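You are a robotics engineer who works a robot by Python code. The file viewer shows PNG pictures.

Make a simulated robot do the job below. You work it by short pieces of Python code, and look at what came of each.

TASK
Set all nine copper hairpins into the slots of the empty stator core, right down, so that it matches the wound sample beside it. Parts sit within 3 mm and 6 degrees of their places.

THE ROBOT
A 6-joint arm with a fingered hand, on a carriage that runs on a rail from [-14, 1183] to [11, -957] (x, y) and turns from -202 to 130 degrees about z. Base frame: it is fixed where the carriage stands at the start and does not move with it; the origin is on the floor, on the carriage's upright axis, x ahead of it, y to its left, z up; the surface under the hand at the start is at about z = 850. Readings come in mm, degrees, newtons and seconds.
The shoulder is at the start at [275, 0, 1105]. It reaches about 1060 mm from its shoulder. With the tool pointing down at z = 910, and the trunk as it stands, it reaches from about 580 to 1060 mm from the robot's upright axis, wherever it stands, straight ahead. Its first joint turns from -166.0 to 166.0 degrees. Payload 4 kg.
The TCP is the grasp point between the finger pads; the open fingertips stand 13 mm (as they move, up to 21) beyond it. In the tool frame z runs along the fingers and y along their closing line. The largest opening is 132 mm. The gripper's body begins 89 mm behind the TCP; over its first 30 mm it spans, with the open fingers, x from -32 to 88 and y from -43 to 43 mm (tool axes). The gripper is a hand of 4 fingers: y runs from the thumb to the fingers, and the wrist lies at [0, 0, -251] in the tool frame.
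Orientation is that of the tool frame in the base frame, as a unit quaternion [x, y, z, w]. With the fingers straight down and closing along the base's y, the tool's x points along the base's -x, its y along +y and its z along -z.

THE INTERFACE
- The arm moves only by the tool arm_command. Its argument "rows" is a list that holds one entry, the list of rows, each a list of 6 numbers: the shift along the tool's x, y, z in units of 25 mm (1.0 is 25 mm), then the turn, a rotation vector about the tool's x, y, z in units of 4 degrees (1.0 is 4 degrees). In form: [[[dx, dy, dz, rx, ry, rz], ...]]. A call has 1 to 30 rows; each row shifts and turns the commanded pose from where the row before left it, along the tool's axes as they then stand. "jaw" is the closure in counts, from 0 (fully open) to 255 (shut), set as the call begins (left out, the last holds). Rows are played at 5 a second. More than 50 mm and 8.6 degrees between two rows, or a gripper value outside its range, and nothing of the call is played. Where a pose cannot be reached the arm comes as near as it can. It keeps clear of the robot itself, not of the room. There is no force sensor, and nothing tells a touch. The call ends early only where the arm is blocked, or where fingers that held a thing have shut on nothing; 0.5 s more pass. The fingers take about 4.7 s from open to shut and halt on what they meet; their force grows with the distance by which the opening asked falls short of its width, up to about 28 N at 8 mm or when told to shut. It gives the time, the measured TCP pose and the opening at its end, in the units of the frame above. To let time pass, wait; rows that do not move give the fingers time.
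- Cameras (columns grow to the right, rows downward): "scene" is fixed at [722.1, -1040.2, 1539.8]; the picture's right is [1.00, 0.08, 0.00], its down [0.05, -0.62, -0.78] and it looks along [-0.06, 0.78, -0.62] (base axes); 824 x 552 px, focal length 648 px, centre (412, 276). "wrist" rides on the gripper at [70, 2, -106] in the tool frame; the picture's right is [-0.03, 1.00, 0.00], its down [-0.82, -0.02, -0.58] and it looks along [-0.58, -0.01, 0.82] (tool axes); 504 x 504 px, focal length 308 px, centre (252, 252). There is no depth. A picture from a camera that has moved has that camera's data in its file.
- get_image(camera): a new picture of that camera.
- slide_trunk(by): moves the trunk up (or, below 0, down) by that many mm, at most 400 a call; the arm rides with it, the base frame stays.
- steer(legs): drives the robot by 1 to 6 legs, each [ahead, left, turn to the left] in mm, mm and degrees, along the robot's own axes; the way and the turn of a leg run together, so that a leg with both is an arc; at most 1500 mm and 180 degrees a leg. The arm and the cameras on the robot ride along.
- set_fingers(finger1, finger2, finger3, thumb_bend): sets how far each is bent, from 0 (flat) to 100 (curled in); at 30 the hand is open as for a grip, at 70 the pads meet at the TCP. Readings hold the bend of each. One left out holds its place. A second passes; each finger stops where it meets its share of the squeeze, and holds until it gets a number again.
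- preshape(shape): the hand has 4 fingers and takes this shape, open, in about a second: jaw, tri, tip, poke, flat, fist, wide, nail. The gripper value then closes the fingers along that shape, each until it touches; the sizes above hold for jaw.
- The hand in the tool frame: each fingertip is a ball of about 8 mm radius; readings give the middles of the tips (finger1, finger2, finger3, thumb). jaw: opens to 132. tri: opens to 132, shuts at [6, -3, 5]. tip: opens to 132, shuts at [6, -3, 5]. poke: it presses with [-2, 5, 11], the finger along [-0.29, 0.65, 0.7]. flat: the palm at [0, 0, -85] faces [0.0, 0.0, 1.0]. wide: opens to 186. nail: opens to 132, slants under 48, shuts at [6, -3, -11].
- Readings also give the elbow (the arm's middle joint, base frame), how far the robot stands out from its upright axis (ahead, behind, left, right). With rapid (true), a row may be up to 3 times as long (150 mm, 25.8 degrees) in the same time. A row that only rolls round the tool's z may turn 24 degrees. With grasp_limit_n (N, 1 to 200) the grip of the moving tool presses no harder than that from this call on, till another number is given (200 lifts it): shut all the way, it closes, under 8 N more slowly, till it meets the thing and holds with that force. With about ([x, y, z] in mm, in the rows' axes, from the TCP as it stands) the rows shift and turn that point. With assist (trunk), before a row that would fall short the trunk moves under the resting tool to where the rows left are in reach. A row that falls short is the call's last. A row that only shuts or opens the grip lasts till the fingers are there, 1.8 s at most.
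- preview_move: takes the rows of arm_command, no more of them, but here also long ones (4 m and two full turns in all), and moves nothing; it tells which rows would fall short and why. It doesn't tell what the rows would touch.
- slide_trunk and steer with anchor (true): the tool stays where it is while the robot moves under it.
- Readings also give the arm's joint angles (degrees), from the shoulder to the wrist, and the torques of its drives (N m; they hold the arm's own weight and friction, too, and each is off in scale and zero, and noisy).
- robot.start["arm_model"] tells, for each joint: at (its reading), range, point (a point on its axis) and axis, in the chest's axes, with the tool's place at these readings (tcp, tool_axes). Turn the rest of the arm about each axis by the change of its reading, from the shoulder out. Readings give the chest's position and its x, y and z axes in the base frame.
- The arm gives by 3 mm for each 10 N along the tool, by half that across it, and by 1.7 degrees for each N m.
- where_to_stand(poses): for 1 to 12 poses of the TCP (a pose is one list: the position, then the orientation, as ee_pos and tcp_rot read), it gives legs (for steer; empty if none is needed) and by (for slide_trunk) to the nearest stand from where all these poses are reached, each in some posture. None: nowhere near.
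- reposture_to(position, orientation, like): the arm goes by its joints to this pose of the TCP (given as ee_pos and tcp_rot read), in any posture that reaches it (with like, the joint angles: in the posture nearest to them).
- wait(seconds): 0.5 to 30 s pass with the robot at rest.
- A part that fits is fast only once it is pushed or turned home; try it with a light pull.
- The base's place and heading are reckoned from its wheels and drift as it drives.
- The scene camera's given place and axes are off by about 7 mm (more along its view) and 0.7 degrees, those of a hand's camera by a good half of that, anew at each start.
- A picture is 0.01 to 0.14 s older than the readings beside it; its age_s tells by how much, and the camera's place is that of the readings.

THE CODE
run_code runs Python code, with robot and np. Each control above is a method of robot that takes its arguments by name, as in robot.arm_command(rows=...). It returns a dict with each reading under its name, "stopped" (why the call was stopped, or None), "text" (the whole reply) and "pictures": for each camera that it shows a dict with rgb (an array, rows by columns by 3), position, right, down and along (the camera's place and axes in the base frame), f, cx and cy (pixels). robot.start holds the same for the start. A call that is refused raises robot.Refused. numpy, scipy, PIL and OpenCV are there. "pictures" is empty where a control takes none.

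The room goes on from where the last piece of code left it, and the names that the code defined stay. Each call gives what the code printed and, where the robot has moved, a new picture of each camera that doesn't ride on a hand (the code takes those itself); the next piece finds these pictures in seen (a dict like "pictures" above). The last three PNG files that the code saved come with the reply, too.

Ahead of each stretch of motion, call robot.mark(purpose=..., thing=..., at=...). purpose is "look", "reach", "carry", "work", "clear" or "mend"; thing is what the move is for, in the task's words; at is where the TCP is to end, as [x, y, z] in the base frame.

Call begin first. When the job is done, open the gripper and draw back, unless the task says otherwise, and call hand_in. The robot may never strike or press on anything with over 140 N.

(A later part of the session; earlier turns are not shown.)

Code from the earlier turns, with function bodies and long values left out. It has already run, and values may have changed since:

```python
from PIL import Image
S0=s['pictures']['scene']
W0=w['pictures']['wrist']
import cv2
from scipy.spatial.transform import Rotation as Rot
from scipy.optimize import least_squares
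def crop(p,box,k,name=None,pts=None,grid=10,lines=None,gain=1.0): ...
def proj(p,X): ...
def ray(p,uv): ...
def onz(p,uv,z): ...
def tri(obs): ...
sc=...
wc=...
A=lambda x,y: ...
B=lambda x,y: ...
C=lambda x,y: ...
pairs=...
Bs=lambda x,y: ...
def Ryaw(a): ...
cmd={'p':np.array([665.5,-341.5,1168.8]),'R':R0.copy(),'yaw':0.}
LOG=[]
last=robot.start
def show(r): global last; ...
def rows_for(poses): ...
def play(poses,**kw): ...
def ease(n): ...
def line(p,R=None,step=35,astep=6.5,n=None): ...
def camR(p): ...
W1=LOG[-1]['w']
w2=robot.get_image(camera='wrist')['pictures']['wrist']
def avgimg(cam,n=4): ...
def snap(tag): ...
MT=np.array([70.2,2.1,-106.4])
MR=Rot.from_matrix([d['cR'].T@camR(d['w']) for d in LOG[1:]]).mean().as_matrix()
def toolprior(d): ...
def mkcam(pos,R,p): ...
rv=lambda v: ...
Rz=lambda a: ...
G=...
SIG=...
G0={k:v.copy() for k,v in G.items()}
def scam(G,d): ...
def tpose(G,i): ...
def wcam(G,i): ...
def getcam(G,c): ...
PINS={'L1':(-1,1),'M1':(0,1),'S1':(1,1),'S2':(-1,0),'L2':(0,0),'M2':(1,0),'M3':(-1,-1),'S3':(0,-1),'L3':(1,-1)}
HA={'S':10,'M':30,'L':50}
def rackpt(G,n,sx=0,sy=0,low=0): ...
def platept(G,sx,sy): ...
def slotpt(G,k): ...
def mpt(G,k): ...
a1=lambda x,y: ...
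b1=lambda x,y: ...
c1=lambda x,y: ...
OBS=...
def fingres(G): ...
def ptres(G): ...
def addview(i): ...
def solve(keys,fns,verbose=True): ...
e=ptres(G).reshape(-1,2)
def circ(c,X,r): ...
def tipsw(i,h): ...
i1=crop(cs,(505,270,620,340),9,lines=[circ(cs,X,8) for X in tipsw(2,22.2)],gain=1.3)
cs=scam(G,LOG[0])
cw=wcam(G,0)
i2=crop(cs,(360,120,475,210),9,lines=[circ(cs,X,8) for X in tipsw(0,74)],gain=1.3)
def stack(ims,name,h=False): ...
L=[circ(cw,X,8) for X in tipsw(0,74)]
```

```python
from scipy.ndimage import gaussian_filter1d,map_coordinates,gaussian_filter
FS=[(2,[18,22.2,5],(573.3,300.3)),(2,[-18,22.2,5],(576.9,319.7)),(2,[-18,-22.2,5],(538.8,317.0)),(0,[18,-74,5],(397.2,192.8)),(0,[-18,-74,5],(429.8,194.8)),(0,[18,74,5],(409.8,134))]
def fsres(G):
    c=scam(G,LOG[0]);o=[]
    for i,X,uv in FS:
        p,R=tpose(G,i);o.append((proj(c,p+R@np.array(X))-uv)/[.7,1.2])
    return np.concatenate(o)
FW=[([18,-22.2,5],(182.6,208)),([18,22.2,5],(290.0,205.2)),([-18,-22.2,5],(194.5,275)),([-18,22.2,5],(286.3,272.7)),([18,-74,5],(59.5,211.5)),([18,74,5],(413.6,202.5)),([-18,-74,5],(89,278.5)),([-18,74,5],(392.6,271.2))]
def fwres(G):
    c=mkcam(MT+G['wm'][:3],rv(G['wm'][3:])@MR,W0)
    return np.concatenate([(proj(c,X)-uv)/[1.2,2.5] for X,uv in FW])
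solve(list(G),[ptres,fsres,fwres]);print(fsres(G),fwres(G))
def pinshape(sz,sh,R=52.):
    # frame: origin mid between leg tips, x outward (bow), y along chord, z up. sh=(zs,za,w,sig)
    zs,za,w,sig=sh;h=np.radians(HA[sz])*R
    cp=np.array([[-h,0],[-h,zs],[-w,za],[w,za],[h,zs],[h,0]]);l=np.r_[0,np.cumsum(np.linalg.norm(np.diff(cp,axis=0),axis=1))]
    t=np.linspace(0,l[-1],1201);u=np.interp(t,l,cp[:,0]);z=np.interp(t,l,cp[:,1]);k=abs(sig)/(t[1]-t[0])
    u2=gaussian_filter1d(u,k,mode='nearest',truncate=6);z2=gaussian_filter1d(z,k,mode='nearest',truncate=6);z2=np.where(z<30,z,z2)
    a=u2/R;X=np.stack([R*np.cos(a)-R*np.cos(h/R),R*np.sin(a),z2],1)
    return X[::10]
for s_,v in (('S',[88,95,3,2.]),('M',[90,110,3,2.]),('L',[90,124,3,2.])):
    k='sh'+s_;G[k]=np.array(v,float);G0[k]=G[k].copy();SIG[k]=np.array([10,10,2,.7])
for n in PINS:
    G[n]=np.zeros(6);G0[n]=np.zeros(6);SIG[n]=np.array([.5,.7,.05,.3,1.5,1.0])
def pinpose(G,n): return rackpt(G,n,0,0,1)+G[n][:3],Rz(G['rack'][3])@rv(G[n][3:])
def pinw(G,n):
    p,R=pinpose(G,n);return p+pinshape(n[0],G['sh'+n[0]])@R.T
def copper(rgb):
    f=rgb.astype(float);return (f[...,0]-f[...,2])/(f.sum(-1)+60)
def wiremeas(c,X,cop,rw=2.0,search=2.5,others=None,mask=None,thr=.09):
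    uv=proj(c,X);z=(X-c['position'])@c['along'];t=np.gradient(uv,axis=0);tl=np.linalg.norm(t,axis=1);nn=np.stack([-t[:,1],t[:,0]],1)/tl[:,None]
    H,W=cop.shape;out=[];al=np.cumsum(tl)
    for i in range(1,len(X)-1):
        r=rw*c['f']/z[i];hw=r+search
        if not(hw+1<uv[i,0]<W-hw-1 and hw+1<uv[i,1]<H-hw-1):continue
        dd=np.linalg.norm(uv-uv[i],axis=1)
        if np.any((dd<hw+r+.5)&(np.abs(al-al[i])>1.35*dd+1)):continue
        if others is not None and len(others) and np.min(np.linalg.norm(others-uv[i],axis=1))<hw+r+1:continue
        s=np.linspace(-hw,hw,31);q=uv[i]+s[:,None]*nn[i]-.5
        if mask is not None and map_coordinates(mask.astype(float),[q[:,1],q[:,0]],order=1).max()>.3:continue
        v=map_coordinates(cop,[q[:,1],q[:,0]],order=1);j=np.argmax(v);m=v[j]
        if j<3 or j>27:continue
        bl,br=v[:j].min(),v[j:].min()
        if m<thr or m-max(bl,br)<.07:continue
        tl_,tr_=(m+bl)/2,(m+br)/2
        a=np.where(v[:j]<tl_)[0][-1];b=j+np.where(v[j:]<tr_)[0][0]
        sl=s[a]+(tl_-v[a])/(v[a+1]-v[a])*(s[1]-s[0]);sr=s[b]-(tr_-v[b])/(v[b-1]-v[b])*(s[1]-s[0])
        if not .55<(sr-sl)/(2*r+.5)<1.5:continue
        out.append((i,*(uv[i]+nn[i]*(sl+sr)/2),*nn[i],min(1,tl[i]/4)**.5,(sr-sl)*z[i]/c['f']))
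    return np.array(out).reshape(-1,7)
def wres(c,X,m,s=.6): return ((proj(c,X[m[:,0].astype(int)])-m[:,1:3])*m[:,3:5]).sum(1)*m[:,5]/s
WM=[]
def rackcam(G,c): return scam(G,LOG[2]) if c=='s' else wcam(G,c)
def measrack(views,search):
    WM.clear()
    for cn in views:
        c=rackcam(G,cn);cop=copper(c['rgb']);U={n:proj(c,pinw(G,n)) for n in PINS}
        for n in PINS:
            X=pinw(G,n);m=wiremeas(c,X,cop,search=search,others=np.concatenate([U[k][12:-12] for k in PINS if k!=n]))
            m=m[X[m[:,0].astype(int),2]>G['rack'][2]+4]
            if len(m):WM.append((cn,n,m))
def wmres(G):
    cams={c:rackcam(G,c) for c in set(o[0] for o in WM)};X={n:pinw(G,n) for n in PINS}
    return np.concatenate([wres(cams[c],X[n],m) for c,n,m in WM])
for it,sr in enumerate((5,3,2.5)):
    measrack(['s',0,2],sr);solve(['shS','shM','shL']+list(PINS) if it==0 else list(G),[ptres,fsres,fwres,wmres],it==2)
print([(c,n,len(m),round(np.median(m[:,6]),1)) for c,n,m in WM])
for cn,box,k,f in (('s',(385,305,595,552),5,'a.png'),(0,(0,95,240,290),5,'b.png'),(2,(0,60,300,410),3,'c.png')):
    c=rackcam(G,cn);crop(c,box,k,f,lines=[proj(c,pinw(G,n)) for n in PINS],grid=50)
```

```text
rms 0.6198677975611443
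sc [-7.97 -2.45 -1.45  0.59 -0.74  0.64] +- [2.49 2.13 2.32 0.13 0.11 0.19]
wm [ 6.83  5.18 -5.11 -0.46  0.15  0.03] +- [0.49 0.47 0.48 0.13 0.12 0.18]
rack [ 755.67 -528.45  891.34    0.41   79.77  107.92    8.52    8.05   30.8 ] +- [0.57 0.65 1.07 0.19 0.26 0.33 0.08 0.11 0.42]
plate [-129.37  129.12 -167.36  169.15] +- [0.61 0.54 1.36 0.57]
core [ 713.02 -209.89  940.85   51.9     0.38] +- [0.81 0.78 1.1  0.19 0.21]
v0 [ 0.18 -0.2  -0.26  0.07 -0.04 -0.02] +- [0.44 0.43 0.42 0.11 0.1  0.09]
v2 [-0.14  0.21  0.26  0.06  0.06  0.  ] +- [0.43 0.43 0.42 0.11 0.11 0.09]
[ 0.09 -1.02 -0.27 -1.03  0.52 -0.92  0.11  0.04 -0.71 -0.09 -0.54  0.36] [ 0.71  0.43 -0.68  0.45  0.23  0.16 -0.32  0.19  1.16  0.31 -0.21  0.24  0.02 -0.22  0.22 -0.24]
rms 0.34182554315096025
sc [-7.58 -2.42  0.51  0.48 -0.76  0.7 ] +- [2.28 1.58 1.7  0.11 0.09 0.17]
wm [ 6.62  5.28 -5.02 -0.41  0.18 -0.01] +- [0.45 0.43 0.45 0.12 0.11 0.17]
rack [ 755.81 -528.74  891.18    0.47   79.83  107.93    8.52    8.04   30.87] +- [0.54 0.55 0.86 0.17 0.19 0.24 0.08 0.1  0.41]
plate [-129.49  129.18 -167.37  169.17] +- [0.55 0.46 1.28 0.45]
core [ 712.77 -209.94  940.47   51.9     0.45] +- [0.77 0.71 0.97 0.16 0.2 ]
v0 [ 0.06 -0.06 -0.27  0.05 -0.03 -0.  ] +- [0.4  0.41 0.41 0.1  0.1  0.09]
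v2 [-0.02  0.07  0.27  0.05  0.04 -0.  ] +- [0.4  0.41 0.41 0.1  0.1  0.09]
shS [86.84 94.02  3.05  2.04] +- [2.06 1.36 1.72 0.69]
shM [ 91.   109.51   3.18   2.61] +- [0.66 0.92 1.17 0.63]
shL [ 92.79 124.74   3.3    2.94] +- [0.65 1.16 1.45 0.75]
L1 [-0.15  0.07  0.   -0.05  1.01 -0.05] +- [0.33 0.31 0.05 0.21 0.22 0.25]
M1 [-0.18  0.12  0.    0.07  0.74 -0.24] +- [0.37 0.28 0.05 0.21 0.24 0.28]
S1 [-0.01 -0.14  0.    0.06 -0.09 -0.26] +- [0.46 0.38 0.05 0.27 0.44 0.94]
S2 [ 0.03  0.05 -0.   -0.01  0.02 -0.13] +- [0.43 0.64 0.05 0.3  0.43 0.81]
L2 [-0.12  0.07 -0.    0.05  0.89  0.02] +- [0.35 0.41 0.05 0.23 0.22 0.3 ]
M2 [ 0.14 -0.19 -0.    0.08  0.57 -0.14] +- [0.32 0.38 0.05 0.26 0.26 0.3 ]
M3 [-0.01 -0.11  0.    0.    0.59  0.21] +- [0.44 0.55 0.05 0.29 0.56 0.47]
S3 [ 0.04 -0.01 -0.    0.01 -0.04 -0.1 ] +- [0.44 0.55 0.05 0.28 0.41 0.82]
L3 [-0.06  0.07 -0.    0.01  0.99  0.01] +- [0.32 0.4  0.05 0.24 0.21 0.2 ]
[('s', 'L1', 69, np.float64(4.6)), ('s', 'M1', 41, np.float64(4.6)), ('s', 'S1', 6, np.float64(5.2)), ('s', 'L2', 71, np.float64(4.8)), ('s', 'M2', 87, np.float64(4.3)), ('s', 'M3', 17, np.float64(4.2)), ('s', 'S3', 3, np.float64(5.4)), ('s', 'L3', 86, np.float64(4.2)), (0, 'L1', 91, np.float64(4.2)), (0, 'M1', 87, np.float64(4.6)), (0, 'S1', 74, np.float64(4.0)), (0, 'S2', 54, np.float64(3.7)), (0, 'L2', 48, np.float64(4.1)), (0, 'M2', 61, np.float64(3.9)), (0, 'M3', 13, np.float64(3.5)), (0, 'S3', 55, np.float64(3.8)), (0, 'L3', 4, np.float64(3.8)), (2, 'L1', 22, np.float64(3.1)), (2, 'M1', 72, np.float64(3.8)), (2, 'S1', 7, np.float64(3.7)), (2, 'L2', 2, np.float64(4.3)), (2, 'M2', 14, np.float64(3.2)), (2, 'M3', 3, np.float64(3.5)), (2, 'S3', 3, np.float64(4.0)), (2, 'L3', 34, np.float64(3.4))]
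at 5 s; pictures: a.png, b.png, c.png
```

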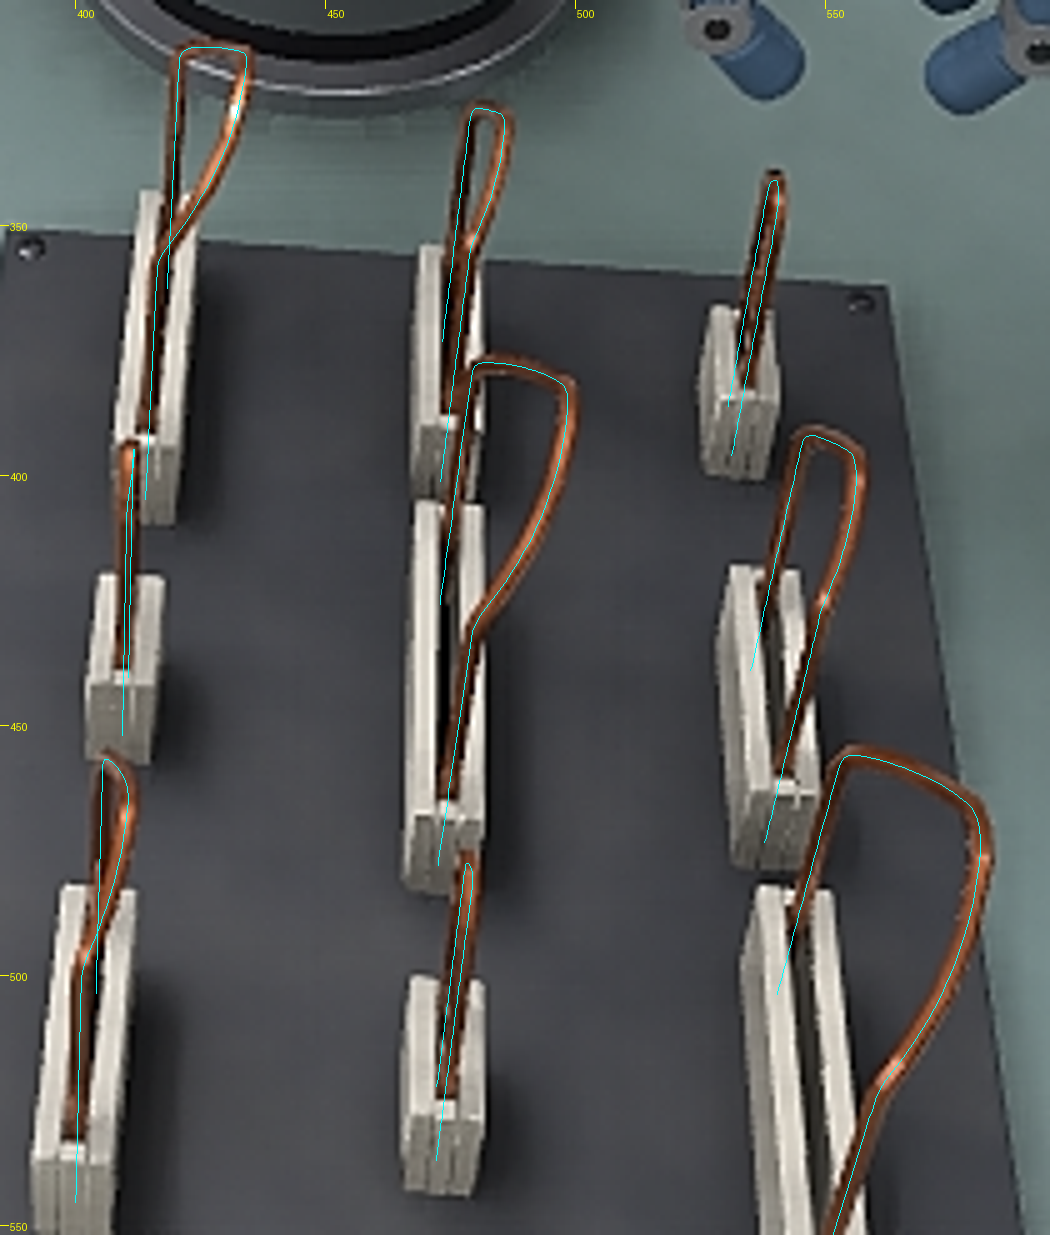

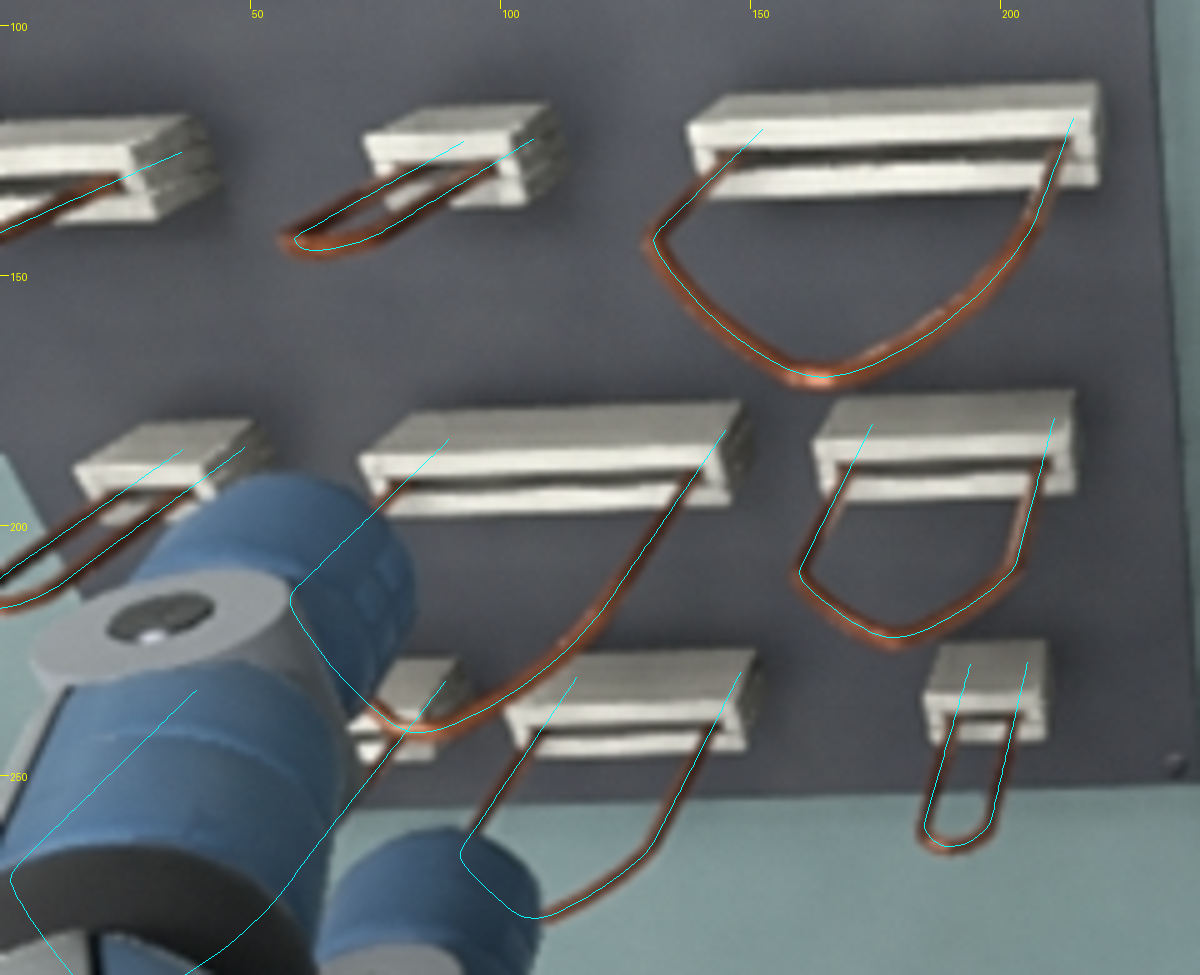

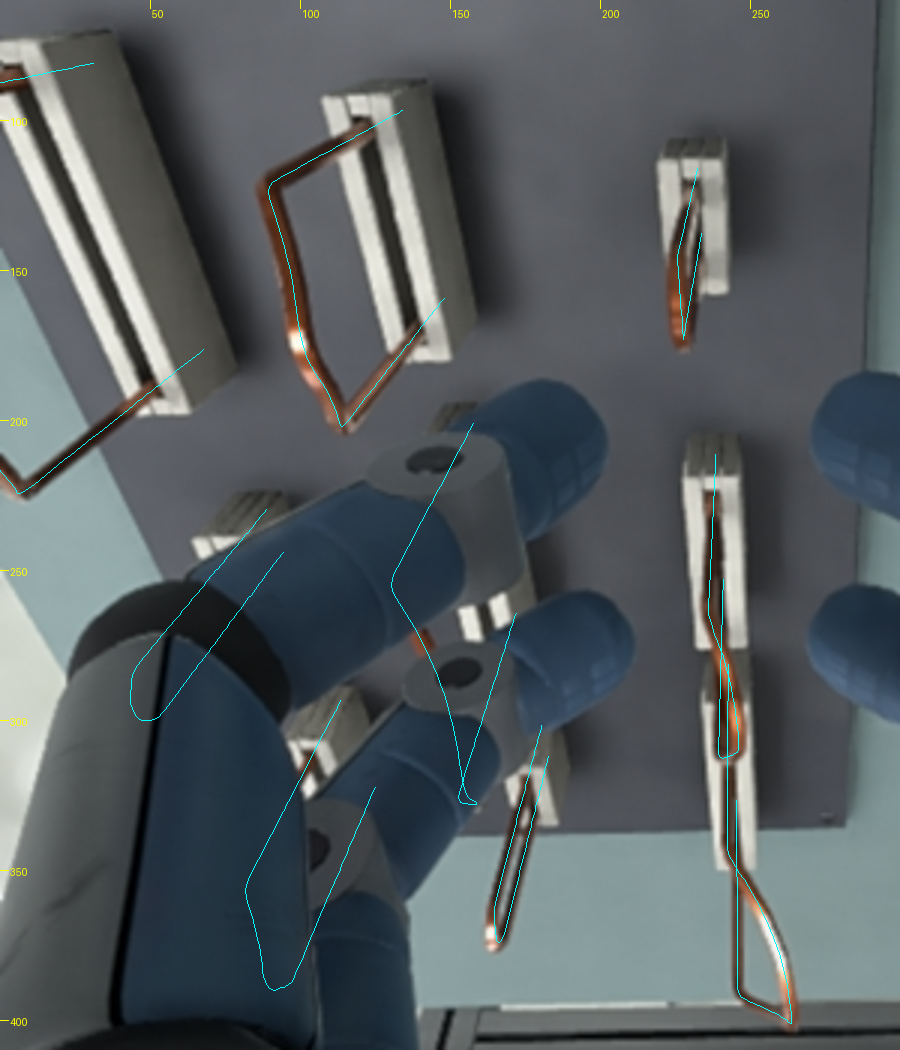

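```python
def apex(n):
    X=pinw(G,n);return X[len(X)//2]
for n in PINS:print(n,apex(n))
# sample heights
cs=scam(G,LOG[2])
sp={0:(547,587),1:(642,585),2:(725,568),3:(786,535),17:(450,574),16:(365,547),15:(300,508),14:(266,462),10:(443,329),9:(531,325),8:(624,339),7:(709,361)}
def f(x):
    H={'core':np.r_[x[:3],G['core'][3],x[3]]};return np.r_[np.concatenate([proj(cs,slotpt(H,k))-Bs(*q) for k,q in sp.items()]),(x[2]-G['core'][2])]
xs=least_squares(f,[800,60,940,0]).x;print('sample',xs)
for nm,q in (('S',(583,250)),('M',(592,181)),('L',(593,113))):
    P0=slotpt({'core':np.r_[xs[:3],G['core'][3],xs[3]]},8.5)
    o=least_squares(lambda h:proj(cs,P0+[0,0,h[0]])-Bs(*q),[10]);print(nm,o.x,o.fun)
PIN=np.array([18,0,5.])
Rg=Ryaw(-90+G['rack'][3]);tg=apex('S1')-Rg@PIN+[-.4,0,0]
robot.mark(purpose='reach',thing='small copper hairpin',at=tg.tolist())
r=play(line(tg,Rg,step=14),jaw=222)
d=snap('atS1');i=len(LOG)-1;print(tpose(G,i)[0]-tg)
def view2(i,X,ctr=None,name='a.png',hw=(75,45),tips=None,pts=None,k=(4,7)):
    ims=[]
    for c,h,kk in zip((wcam(G,i),scam(G,LOG[i])),hw,k):
        u=proj(c,X.mean(0) if ctr is None else ctr).astype(int);box=(u[0]-h,u[1]-h,u[0]+h,u[1]+h)
        L=[proj(c,X)]+([circ(c,T,8) for T in tipsw(i,tips)] if tips else [])
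        ims.append(stack([crop(c,box,kk,grid=20,gain=1.3),crop(c,box,kk,lines=L,grid=20,gain=1.3,pts=None if pts is None else proj(c,pts))],None,True))
    stack(ims,name)
view2(i,pinw(G,'S1'),ctr=apex('S1')-[0,0,15],tips=8+r['grip_width']/2)
```

```text
L1 [ 695.72 -421.12  984.48]
M1 [ 763.14 -420.8   969.55]
S1 [ 835.4  -420.4   954.24]
S2 [ 676.83 -529.32  954.23]
L2 [ 776.2  -528.61  984.52]
M2 [ 843.82 -528.38  969.57]
M3 [ 684.95 -637.34  969.57]
S3 [ 757.46 -636.69  954.23]
L3 [ 857.19 -635.8   984.48]
sample [790.79  70.97 940.53   0.41]
S [17.29] [0.48 0.05]
M [32.06] [0.35 0.04]
L [46.23] [1.   0.11]
t 6.2 stop None pos [835.9, -439.5, 958.4] err [ 0.76 -1.1  -0.84] rot err [-0.    0.16 -0.14] grip 16.3 bend [65.0, 65.0, 65.0, 65.0] 
 tips [[17.9, 15.4, 4.8], [-17.8, 16.3, 5.2], [-18.3, -15.6, 4.8], [17.4, -15.8, 5.4]] 
 q [38.0, 51.5, 0.0, 64.4, -0.1, 64.3, -38.3] tau [1.48, -30.26, 0.91, -8.59, 0.06, -0.21, 0.2]
[-0.02 -1.28 -0.6 ]
at 6 s; pictures: scene, a.png
```

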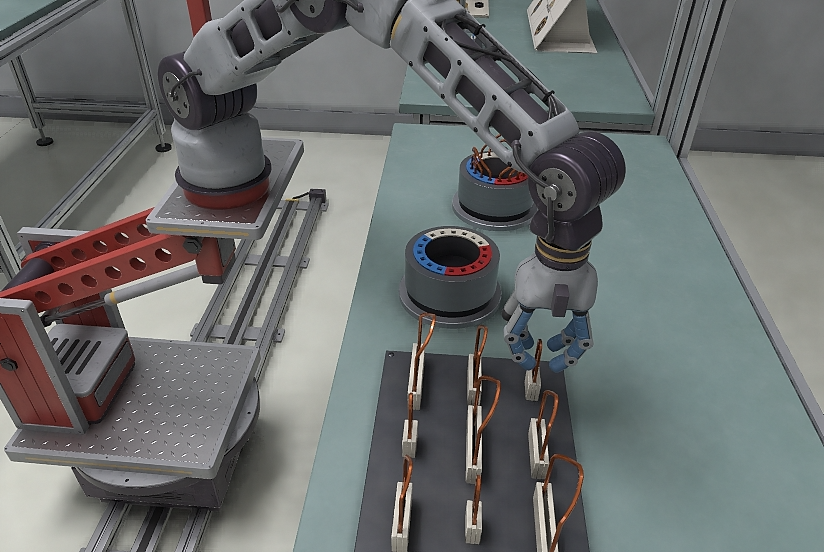

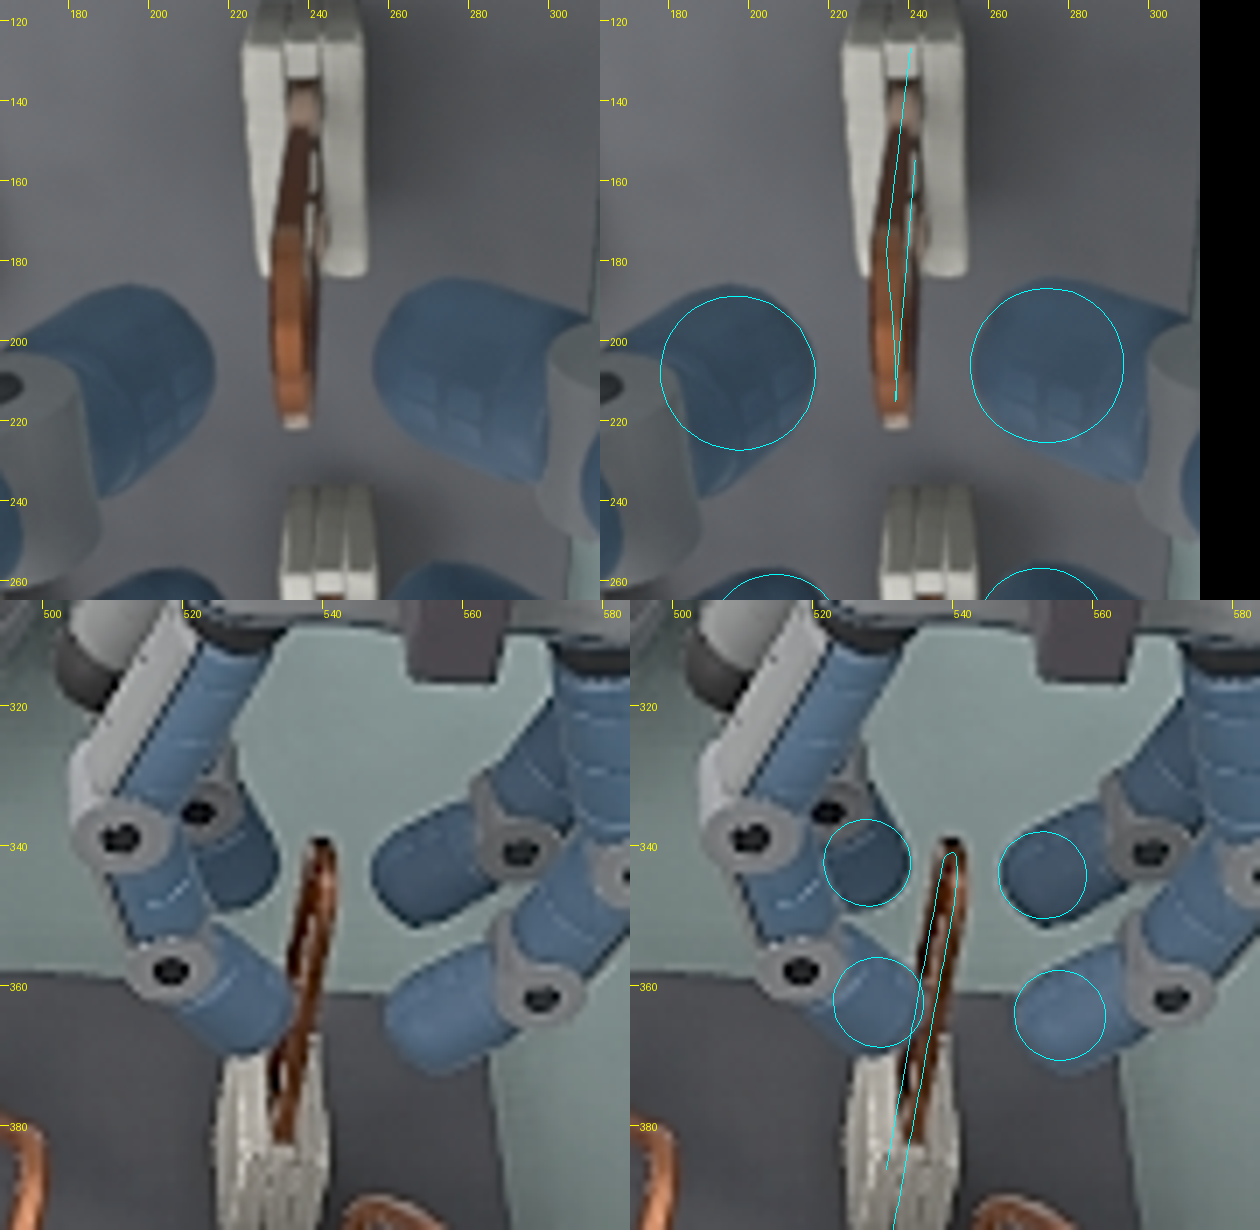

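```python
def edgemeas(img,uv,nn,search=3,thr=12):
    # img falls along nn
    s=np.linspace(-search,search,int(search*8)+1);out=[];H,W=img.shape
    for i in range(len(uv)):
        if not(search+2<uv[i,0]<W-search-2 and search+2<uv[i,1]<H-search-2):continue
        q=uv[i]+s[:,None]*nn[i]-.5
        v=map_coordinates(img,[q[:,1],q[:,0]],order=1);g=-gaussian_filter1d(v,2.5,order=1,mode='nearest')/(s[1]-s[0]);j=np.argmax(g)
        if j<2 or j>len(s)-3 or g[j]<thr:continue
        w=np.clip(g-g[j]*.6,0,None);w[np.abs(s-s[j])>1.5]=0
        out.append((i,*(uv[i]+nn[i]*(w@s)/w.sum()),*nn[i],1,g[j]))
    return np.array(out).reshape(-1,7)
def holderedge(G,n):
    c=[rackpt(G,n,*q) for q in((-1,-1),(1,-1),(1,1),(-1,1))];X=[];N=[];ctr=np.mean(c,0)
    for k in range(4):
        a,b=c[k],c[(k+1)%4];o=(a+b)/2-ctr;o/=np.linalg.norm(o)
        for t in ((.15,.25,.75,.85) if k%2==0 else np.linspace(.1,.9,6)):X.append(a+(b-a)*t);N.append((o,(b-a)/np.linalg.norm(b-a)))
    return np.array(X),np.array(N)
def imgnormal(c,X,O,T):
    uv=proj(c,X);t=proj(c,X+T*.1)-uv;o=proj(c,X+O*.1)-uv;nn=np.stack([-t[:,1],t[:,0]],1);nn/=np.linalg.norm(nn,axis=1)[:,None]
    return uv,nn*np.sign((nn*o).sum(1))[:,None]
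HM={}
def meashold(i,search=3):
    c=rackcam(G,i);img=c['rgb'].astype(float)[...,:2].mean(-1);cop=copper(c['rgb']);bad=cv2.dilate((np.abs(cop)>.07).astype(np.uint8),np.ones((5,5)));HM[i]=[]
    for n in PINS:
        X,N=holderedge(G,n)
        if np.min((X-c['position'])@c['along'])<30:continue
        m=edgemeas(img,*imgnormal(c,X,N[:,0],N[:,1]),search)
        m=m[bad[m[:,2].astype(int),m[:,1].astype(int)]==0]
        if len(m):
            q=m[:,1:3]-2*m[:,3:5];m=m[img[q[:,1].astype(int),q[:,0].astype(int)]>135]
        if len(m):HM[i].append((n,m))
def hres(G,i):
    c=rackcam(G,i);return np.concatenate([wres(c,holderedge(G,n)[0],m,.7) for n,m in HM[i]]+[np.zeros(0)])
addview(3);meashold(3);print([(n,len(m)) for n,m in HM[3]]);solve(['v3'],[lambda H:hres(H,3)])
p,R=tpose(G,3);print(p-tg,R.T@(apex('S1')-p))
c=wcam(G,3);crop(c,(0,0,504,504),2,'a.png',pts=np.concatenate([m[:,1:3] for n,m in HM[3]]),lines=[proj(c,pinw(G,n)) for n in PINS],grid=50)
```

```text
[('L1', 3), ('M1', 18), ('S1', 14), ('S2', 4), ('L2', 2), ('M2', 16), ('S3', 16), ('L3', 12)]
rms 0.3681773230010708
v3 [-0.02  0.49  0.26 -0.01 -0.01  0.03] +- [0.15 0.14 0.25 0.07 0.08 0.04]
[-0.04 -0.79 -0.33] [18.78  0.41  4.67]
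at 6 s; pictures: a.png
```

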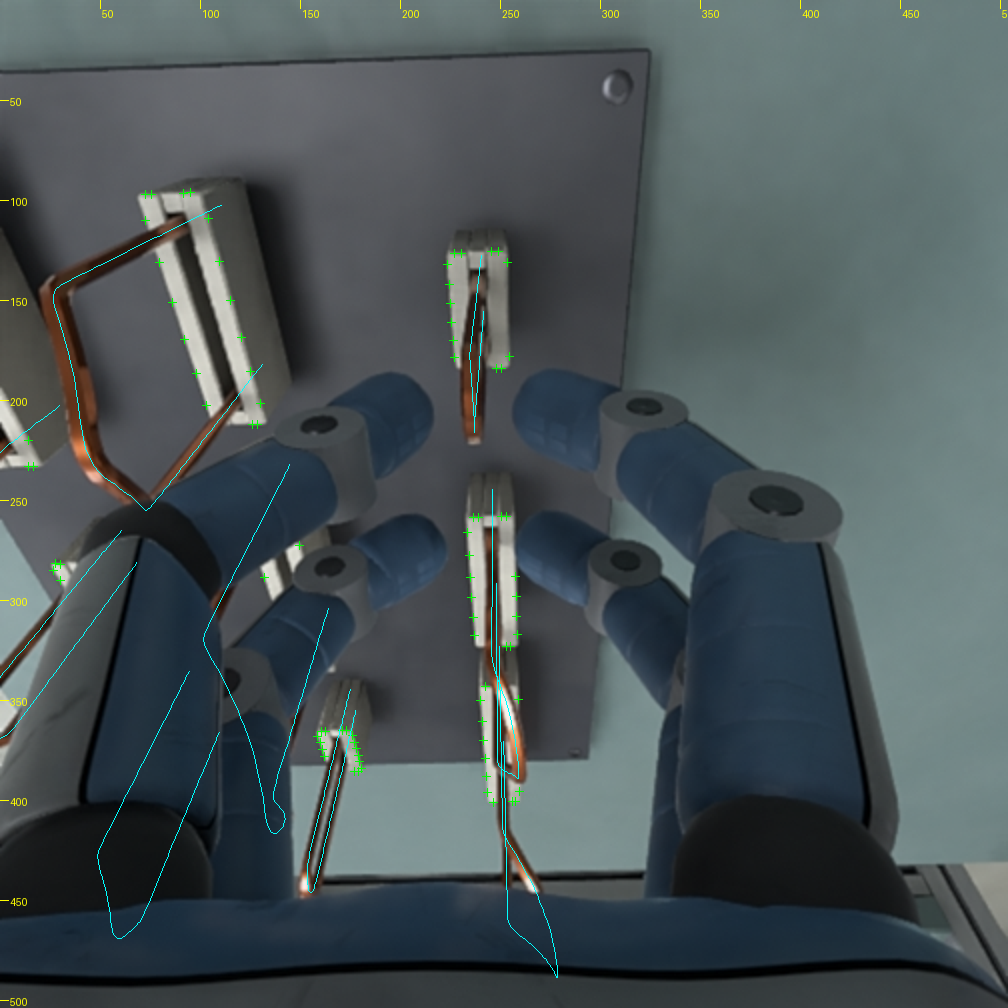

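```python
hold=lambda n=1:[(cmd['p'].copy(),cmd['R'].copy())]*n
r=play(hold(1),jaw=255)
d=snap('gripS1');i=len(LOG)-1
view2(i,pinw(G,'S1'),ctr=apex('S1')-[0,0,15],tips=8+r['grip_width']/2)
```

```text
t 7.9 stop None pos [836.0, -439.4, 958.7] err [ 0.86 -1.   -0.54] rot err [-0.    0.16 -0.14] grip 0.0 bend [72.0, 72.0, 72.0, 70.0] 
 tips [[18.8, 4.9, 3.3], [-17.6, 5.9, 4.3], [-17.7, -5.7, 4.2], [18.4, -2.9, 3.9]] 
 q [38.0, 51.4, 0.0, 64.4, -0.1, 64.3, -38.2] tau [1.72, -29.88, 0.92, -9.03, 0.09, -0.14, 0.19]
at 8 s; pictures: scene, a.png
```

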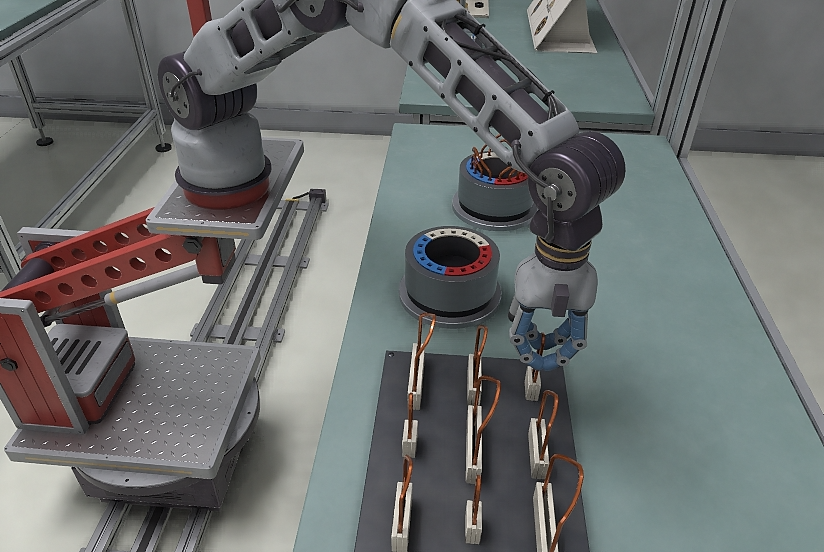

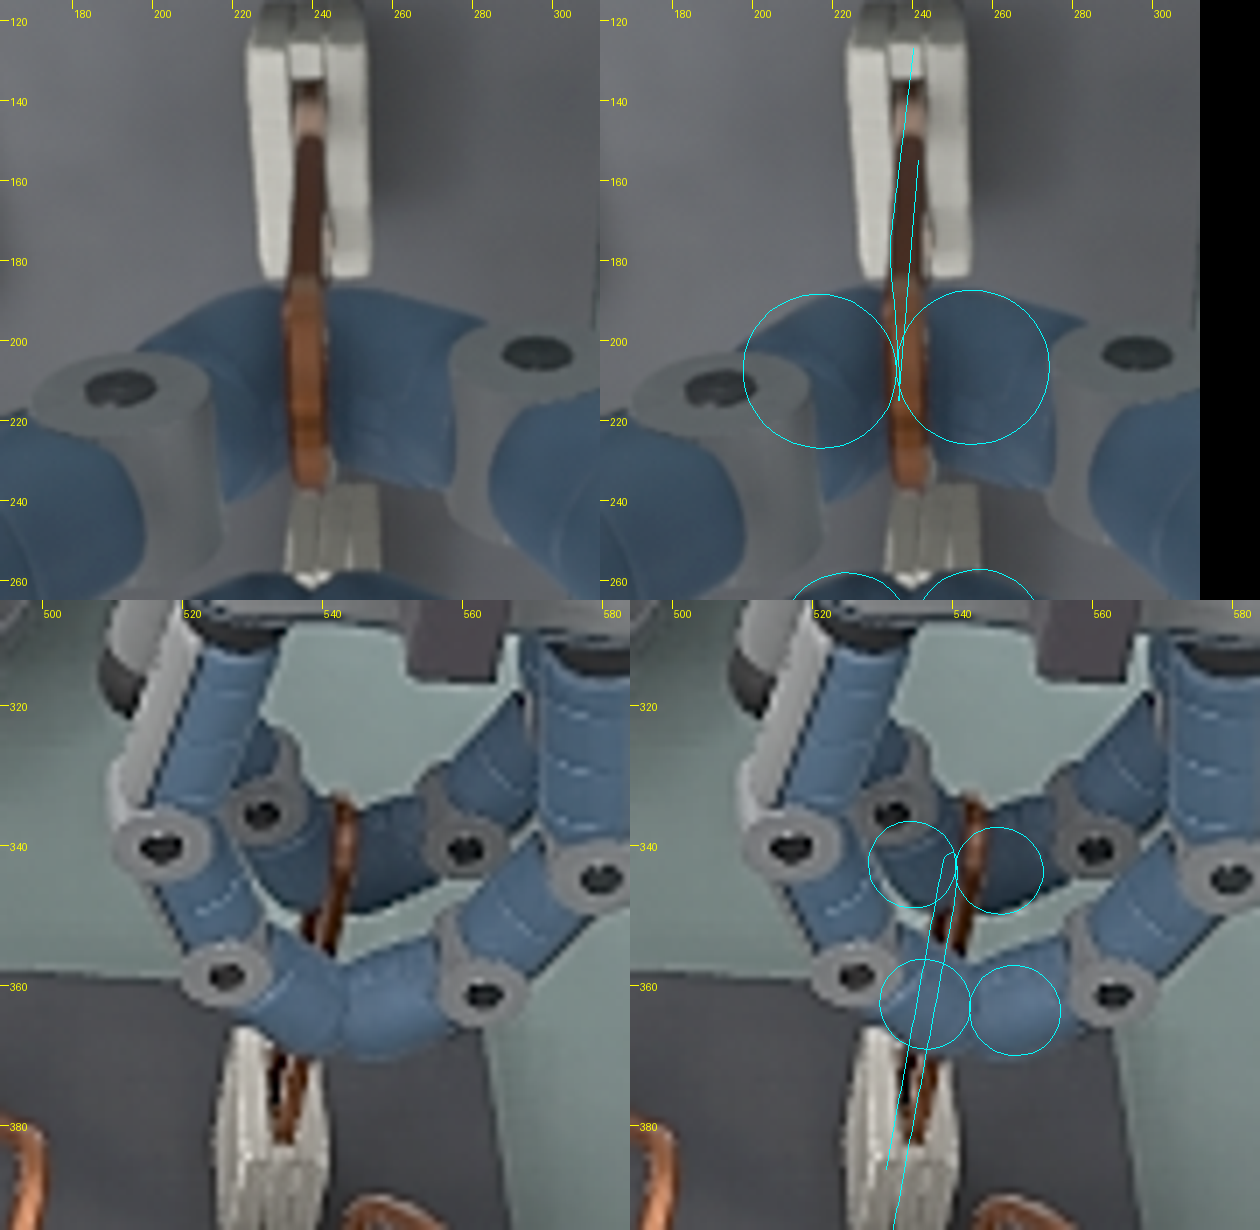

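```python
robot.mark(purpose='carry',thing='small copper hairpin',at=[741,-257,957])
r=play(line(cmd['p']+[0,0,95],n=7))
d=snap('liftS1');i=len(LOG)-1
RP=np.array([[0,1,0],[1,0,0],[0,0,-1.]]) # pin axes in tool frame (columns)
def heldpts(sz,h,p,R):
    # h: apex position in tool (3), rotation about tool axes (3)
    X=pinshape(sz,G['sh'+sz]);X=X-X[len(X)//2]
    return p+(h[:3]+X@(rv(h[3:6])@RP).T)@R.T
h=np.array([18,1.5,-5,0,0,0.])
view2(i,heldpts('S',h,*tpose(G,i)),hw=(75,62),k=(4,5))
```

```text
t 9.7 stop None pos [834.8, -438.9, 1054.5] err [-0.34 -0.5   0.26] rot err [-0.08  0.08 -0.14] grip 0.0 bend [72.0, 72.0, 72.0, 70.0] 
 tips [[18.8, 4.9, 3.3], [-17.9, 4.7, 3.4], [-18.7, -5.3, 2.8], [17.9, -4.1, 4.1]] 
 q [38.0, 47.1, 0.0, 57.8, -0.1, 75.2, -38.2] tau [1.77, -28.28, 1.08, -9.23, 0.1, -0.11, 0.18]
at 10 s; pictures: scene, a.png
```

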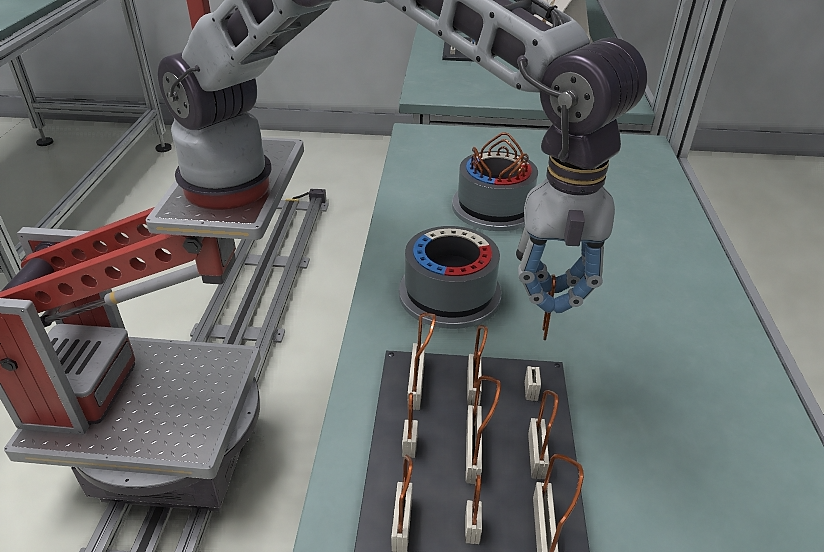

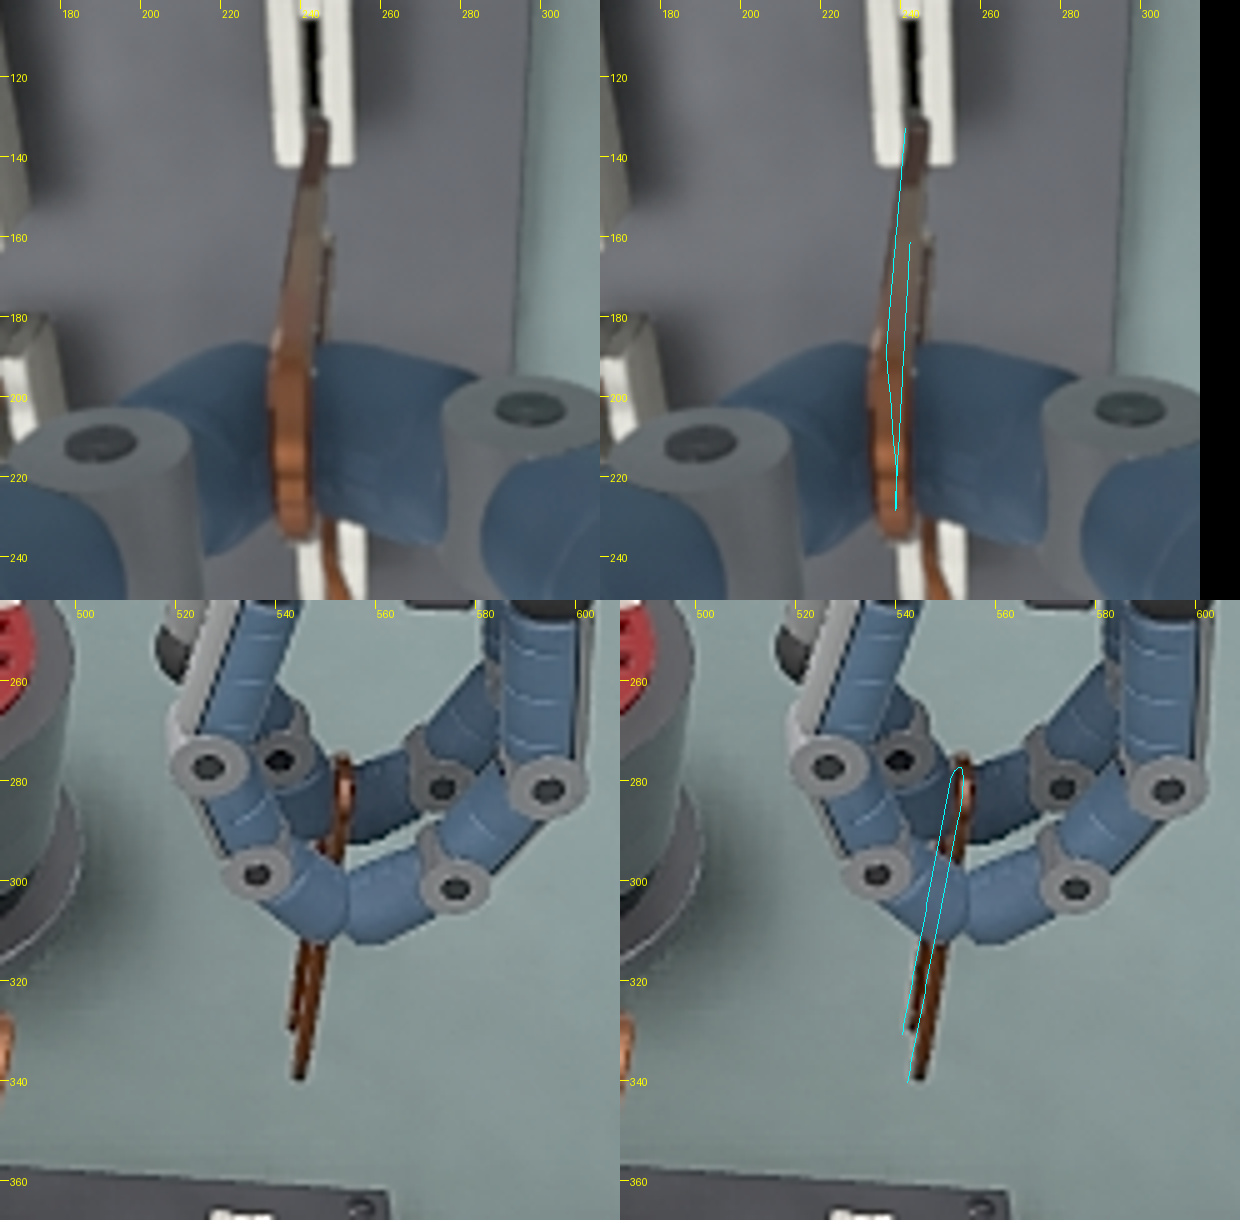

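```python
cw=wcam(G,i);cs=scam(G,LOG[i])
stack([crop(cw,(220,120,265,245),9,gain=1.3),crop(cs,(530,268,570,348),14,gain=1.3)],'a.png',True)
```

```text
at 10 s; pictures: a.png
```

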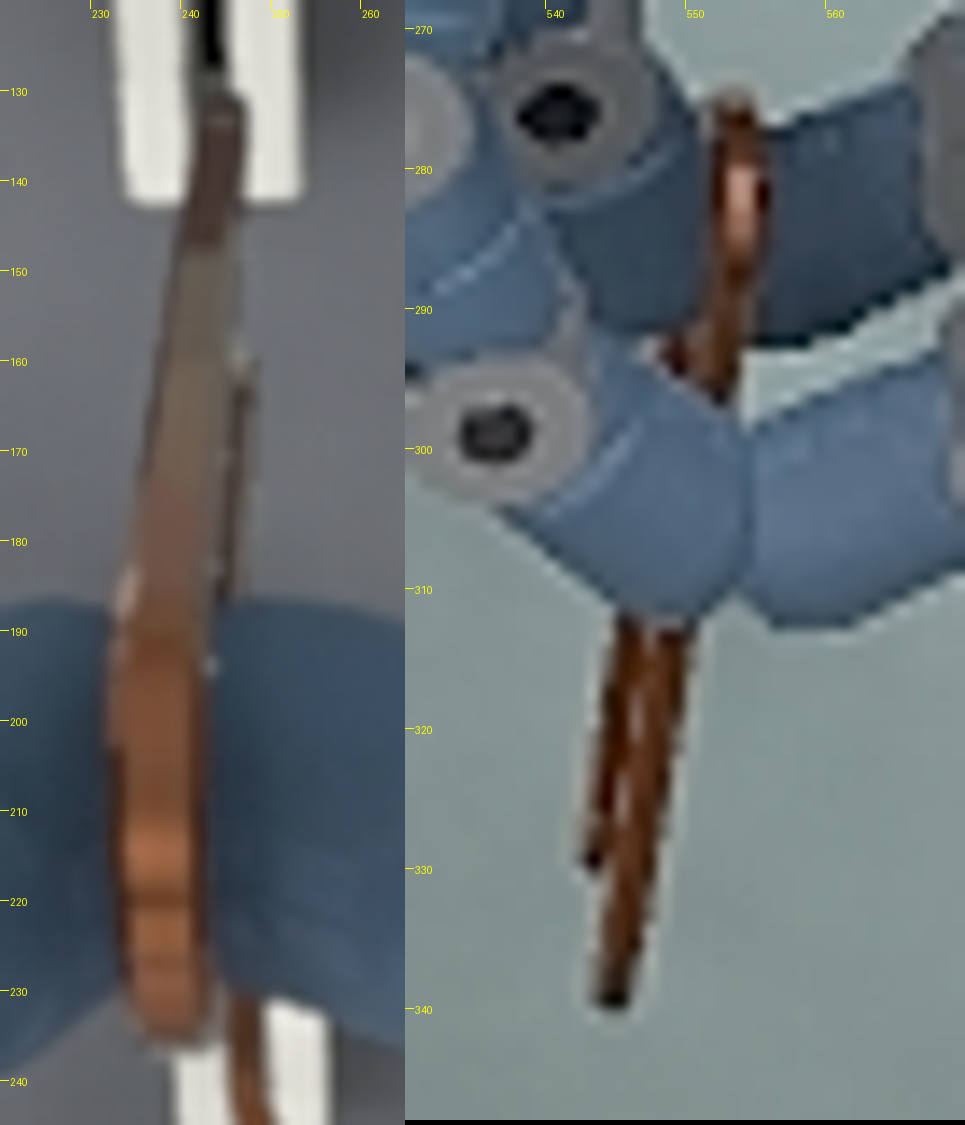

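```python
def curvedist(U,q):
    a=U[:-1];b=U[1:];t=b-a;s=np.clip(((q-a)*t).sum(1)/((t*t).sum(1)+1e-9),0,1);e=q-(a+s[:,None]*t);j=np.argmin((e*e).sum(1));return e[j]
def fitheld(i,sz,h0,pts=(),sig=(1,1.5,1.5,4,4,4),auto=(),search=(4,3,2.5),lens=None,mask=None,hs=None):
    # pts: (cam,'w'/'s', index or None, uv, sigma)
    p,R=tpose(G,i);cams={'w':wcam(G,i),'s':scam(G,LOG[i])};h=np.array(h0 if hs is None else hs,float)
    for sr in (search if auto else [0]):
        X=heldpts(sz,h,p,R);M={}
        for k in auto:M[k]=wiremeas(cams[k],X,copper(cams[k]['rgb']),search=sr,mask=None if mask is None else mask.get(k))
        def f(h):
            X=heldpts(sz,h,p,R);o=[(h-h0)/np.array(sig)]
            for k,j,uv,s in pts:
                o.append(((proj(cams[k],X[j])-uv) if isinstance(j,int) else curvedist(proj(cams[k],X[j]),np.array(uv)))/s)
            for k in M:o.append(wres(cams[k],X,M[k]))
            return np.concatenate(o)
        o=least_squares(f,h,loss='soft_l1',f_scale=1.5);h=o.x
    print('held',h,'+-',np.sqrt(np.diag(np.linalg.inv(o.jac.T@o.jac))),{k:len(m) for k,m in M.items()},'res',o.fun[6:6+2*len(pts)])
    return h
addview(i);meashold(i);solve(['v%d'%i],[lambda H:hres(H,i)])
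h=fitheld(i,'S',np.array([18,1,-5,0,0,0.]),[('w',-1,(244.4,132.8),np.array([.4,.8])),('w',0,(246,161.5),np.array([.5,1])),('w',slice(60,72),(237.4,205),.5),('w',56,(238.6,231),np.array([.5,1.5])),('s',-1,(543.7,329),1),('s',0,(544.8,339),1),('s',60,(553.8,278.8),1)])
GRP={'red':2.5,'white':8.5,'blue':14.5}
def slots(sz,g):
    k=HA[sz]/20;return slotpt(G,GRP[g]-k),slotpt(G,GRP[g]+k)
def placepose(sz,g,h,dz):
    # tool pose for pin upright with leg tips dz above core top
    a=-90+20*GRP[g]+G['core'][4];R=Rz(a)@(rv(h[3:6])@RP).T
    X=heldpts(sz,h,np.zeros(3),R);s=slots(sz,g)
    return (s[0]+s[1])/2+[0,0,dz]-(X[0]+X[-1])/2,R
p,R=placepose('S','red',h,10);print(p)
r=play(line(p,R,step=22,astep=5))
d=snap('hovRedS');i=len(LOG)-1
SL=lambda:np.array([slotpt(G,k) for k in range(18)])
X=heldpts('S',h,*tpose(G,i));view2(i,X,ctr=X[[10,-10]].mean(0),hw=(75,62),k=(4,5),pts=SL())
c=wcam(G,i);crop(c,(0,0,504,504),2,'b.png',pts=proj(c,SL()),grid=50)
```

```text
rms 0.5557110334939678
v5 [ 0.09  0.17 -0.71  0.08 -0.12 -0.01] +- [0.28 0.27 0.36 0.09 0.09 0.05]
held [17.44  1.29 -6.84 -1.44  0.78 -0.3 ] +- [0.65 0.16 0.77 0.16 0.44 0.98] {} res [ 0.43 -0.18 -0.42 -0.15  0.45 -0.03  0.49 -0.23 -0.35  0.81 -0.34  0.56 -0.16 -0.78]
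[ 740.43 -255.53 1037.83]
t 12.3 stop None pos [740.3, -255.7, 1038.6] err [-0.13 -0.17  0.77] rot err [-0.02  0.19  0.16] grip 0.0 bend [72.0, 72.0, 72.0, 70.0] 
 tips [[18.8, 4.9, 3.3], [-17.9, 4.7, 3.4], [-18.7, -5.3, 2.8], [17.9, -4.1, 4.1]] 
 q [28.5, 24.1, 0.0, 101.4, -0.7, 56.1, 11.7] tau [1.4, -20.17, 0.96, -8.52, 0.02, -0.11, 0.2]
at 12 s; pictures: scene, a.png, b.png
```

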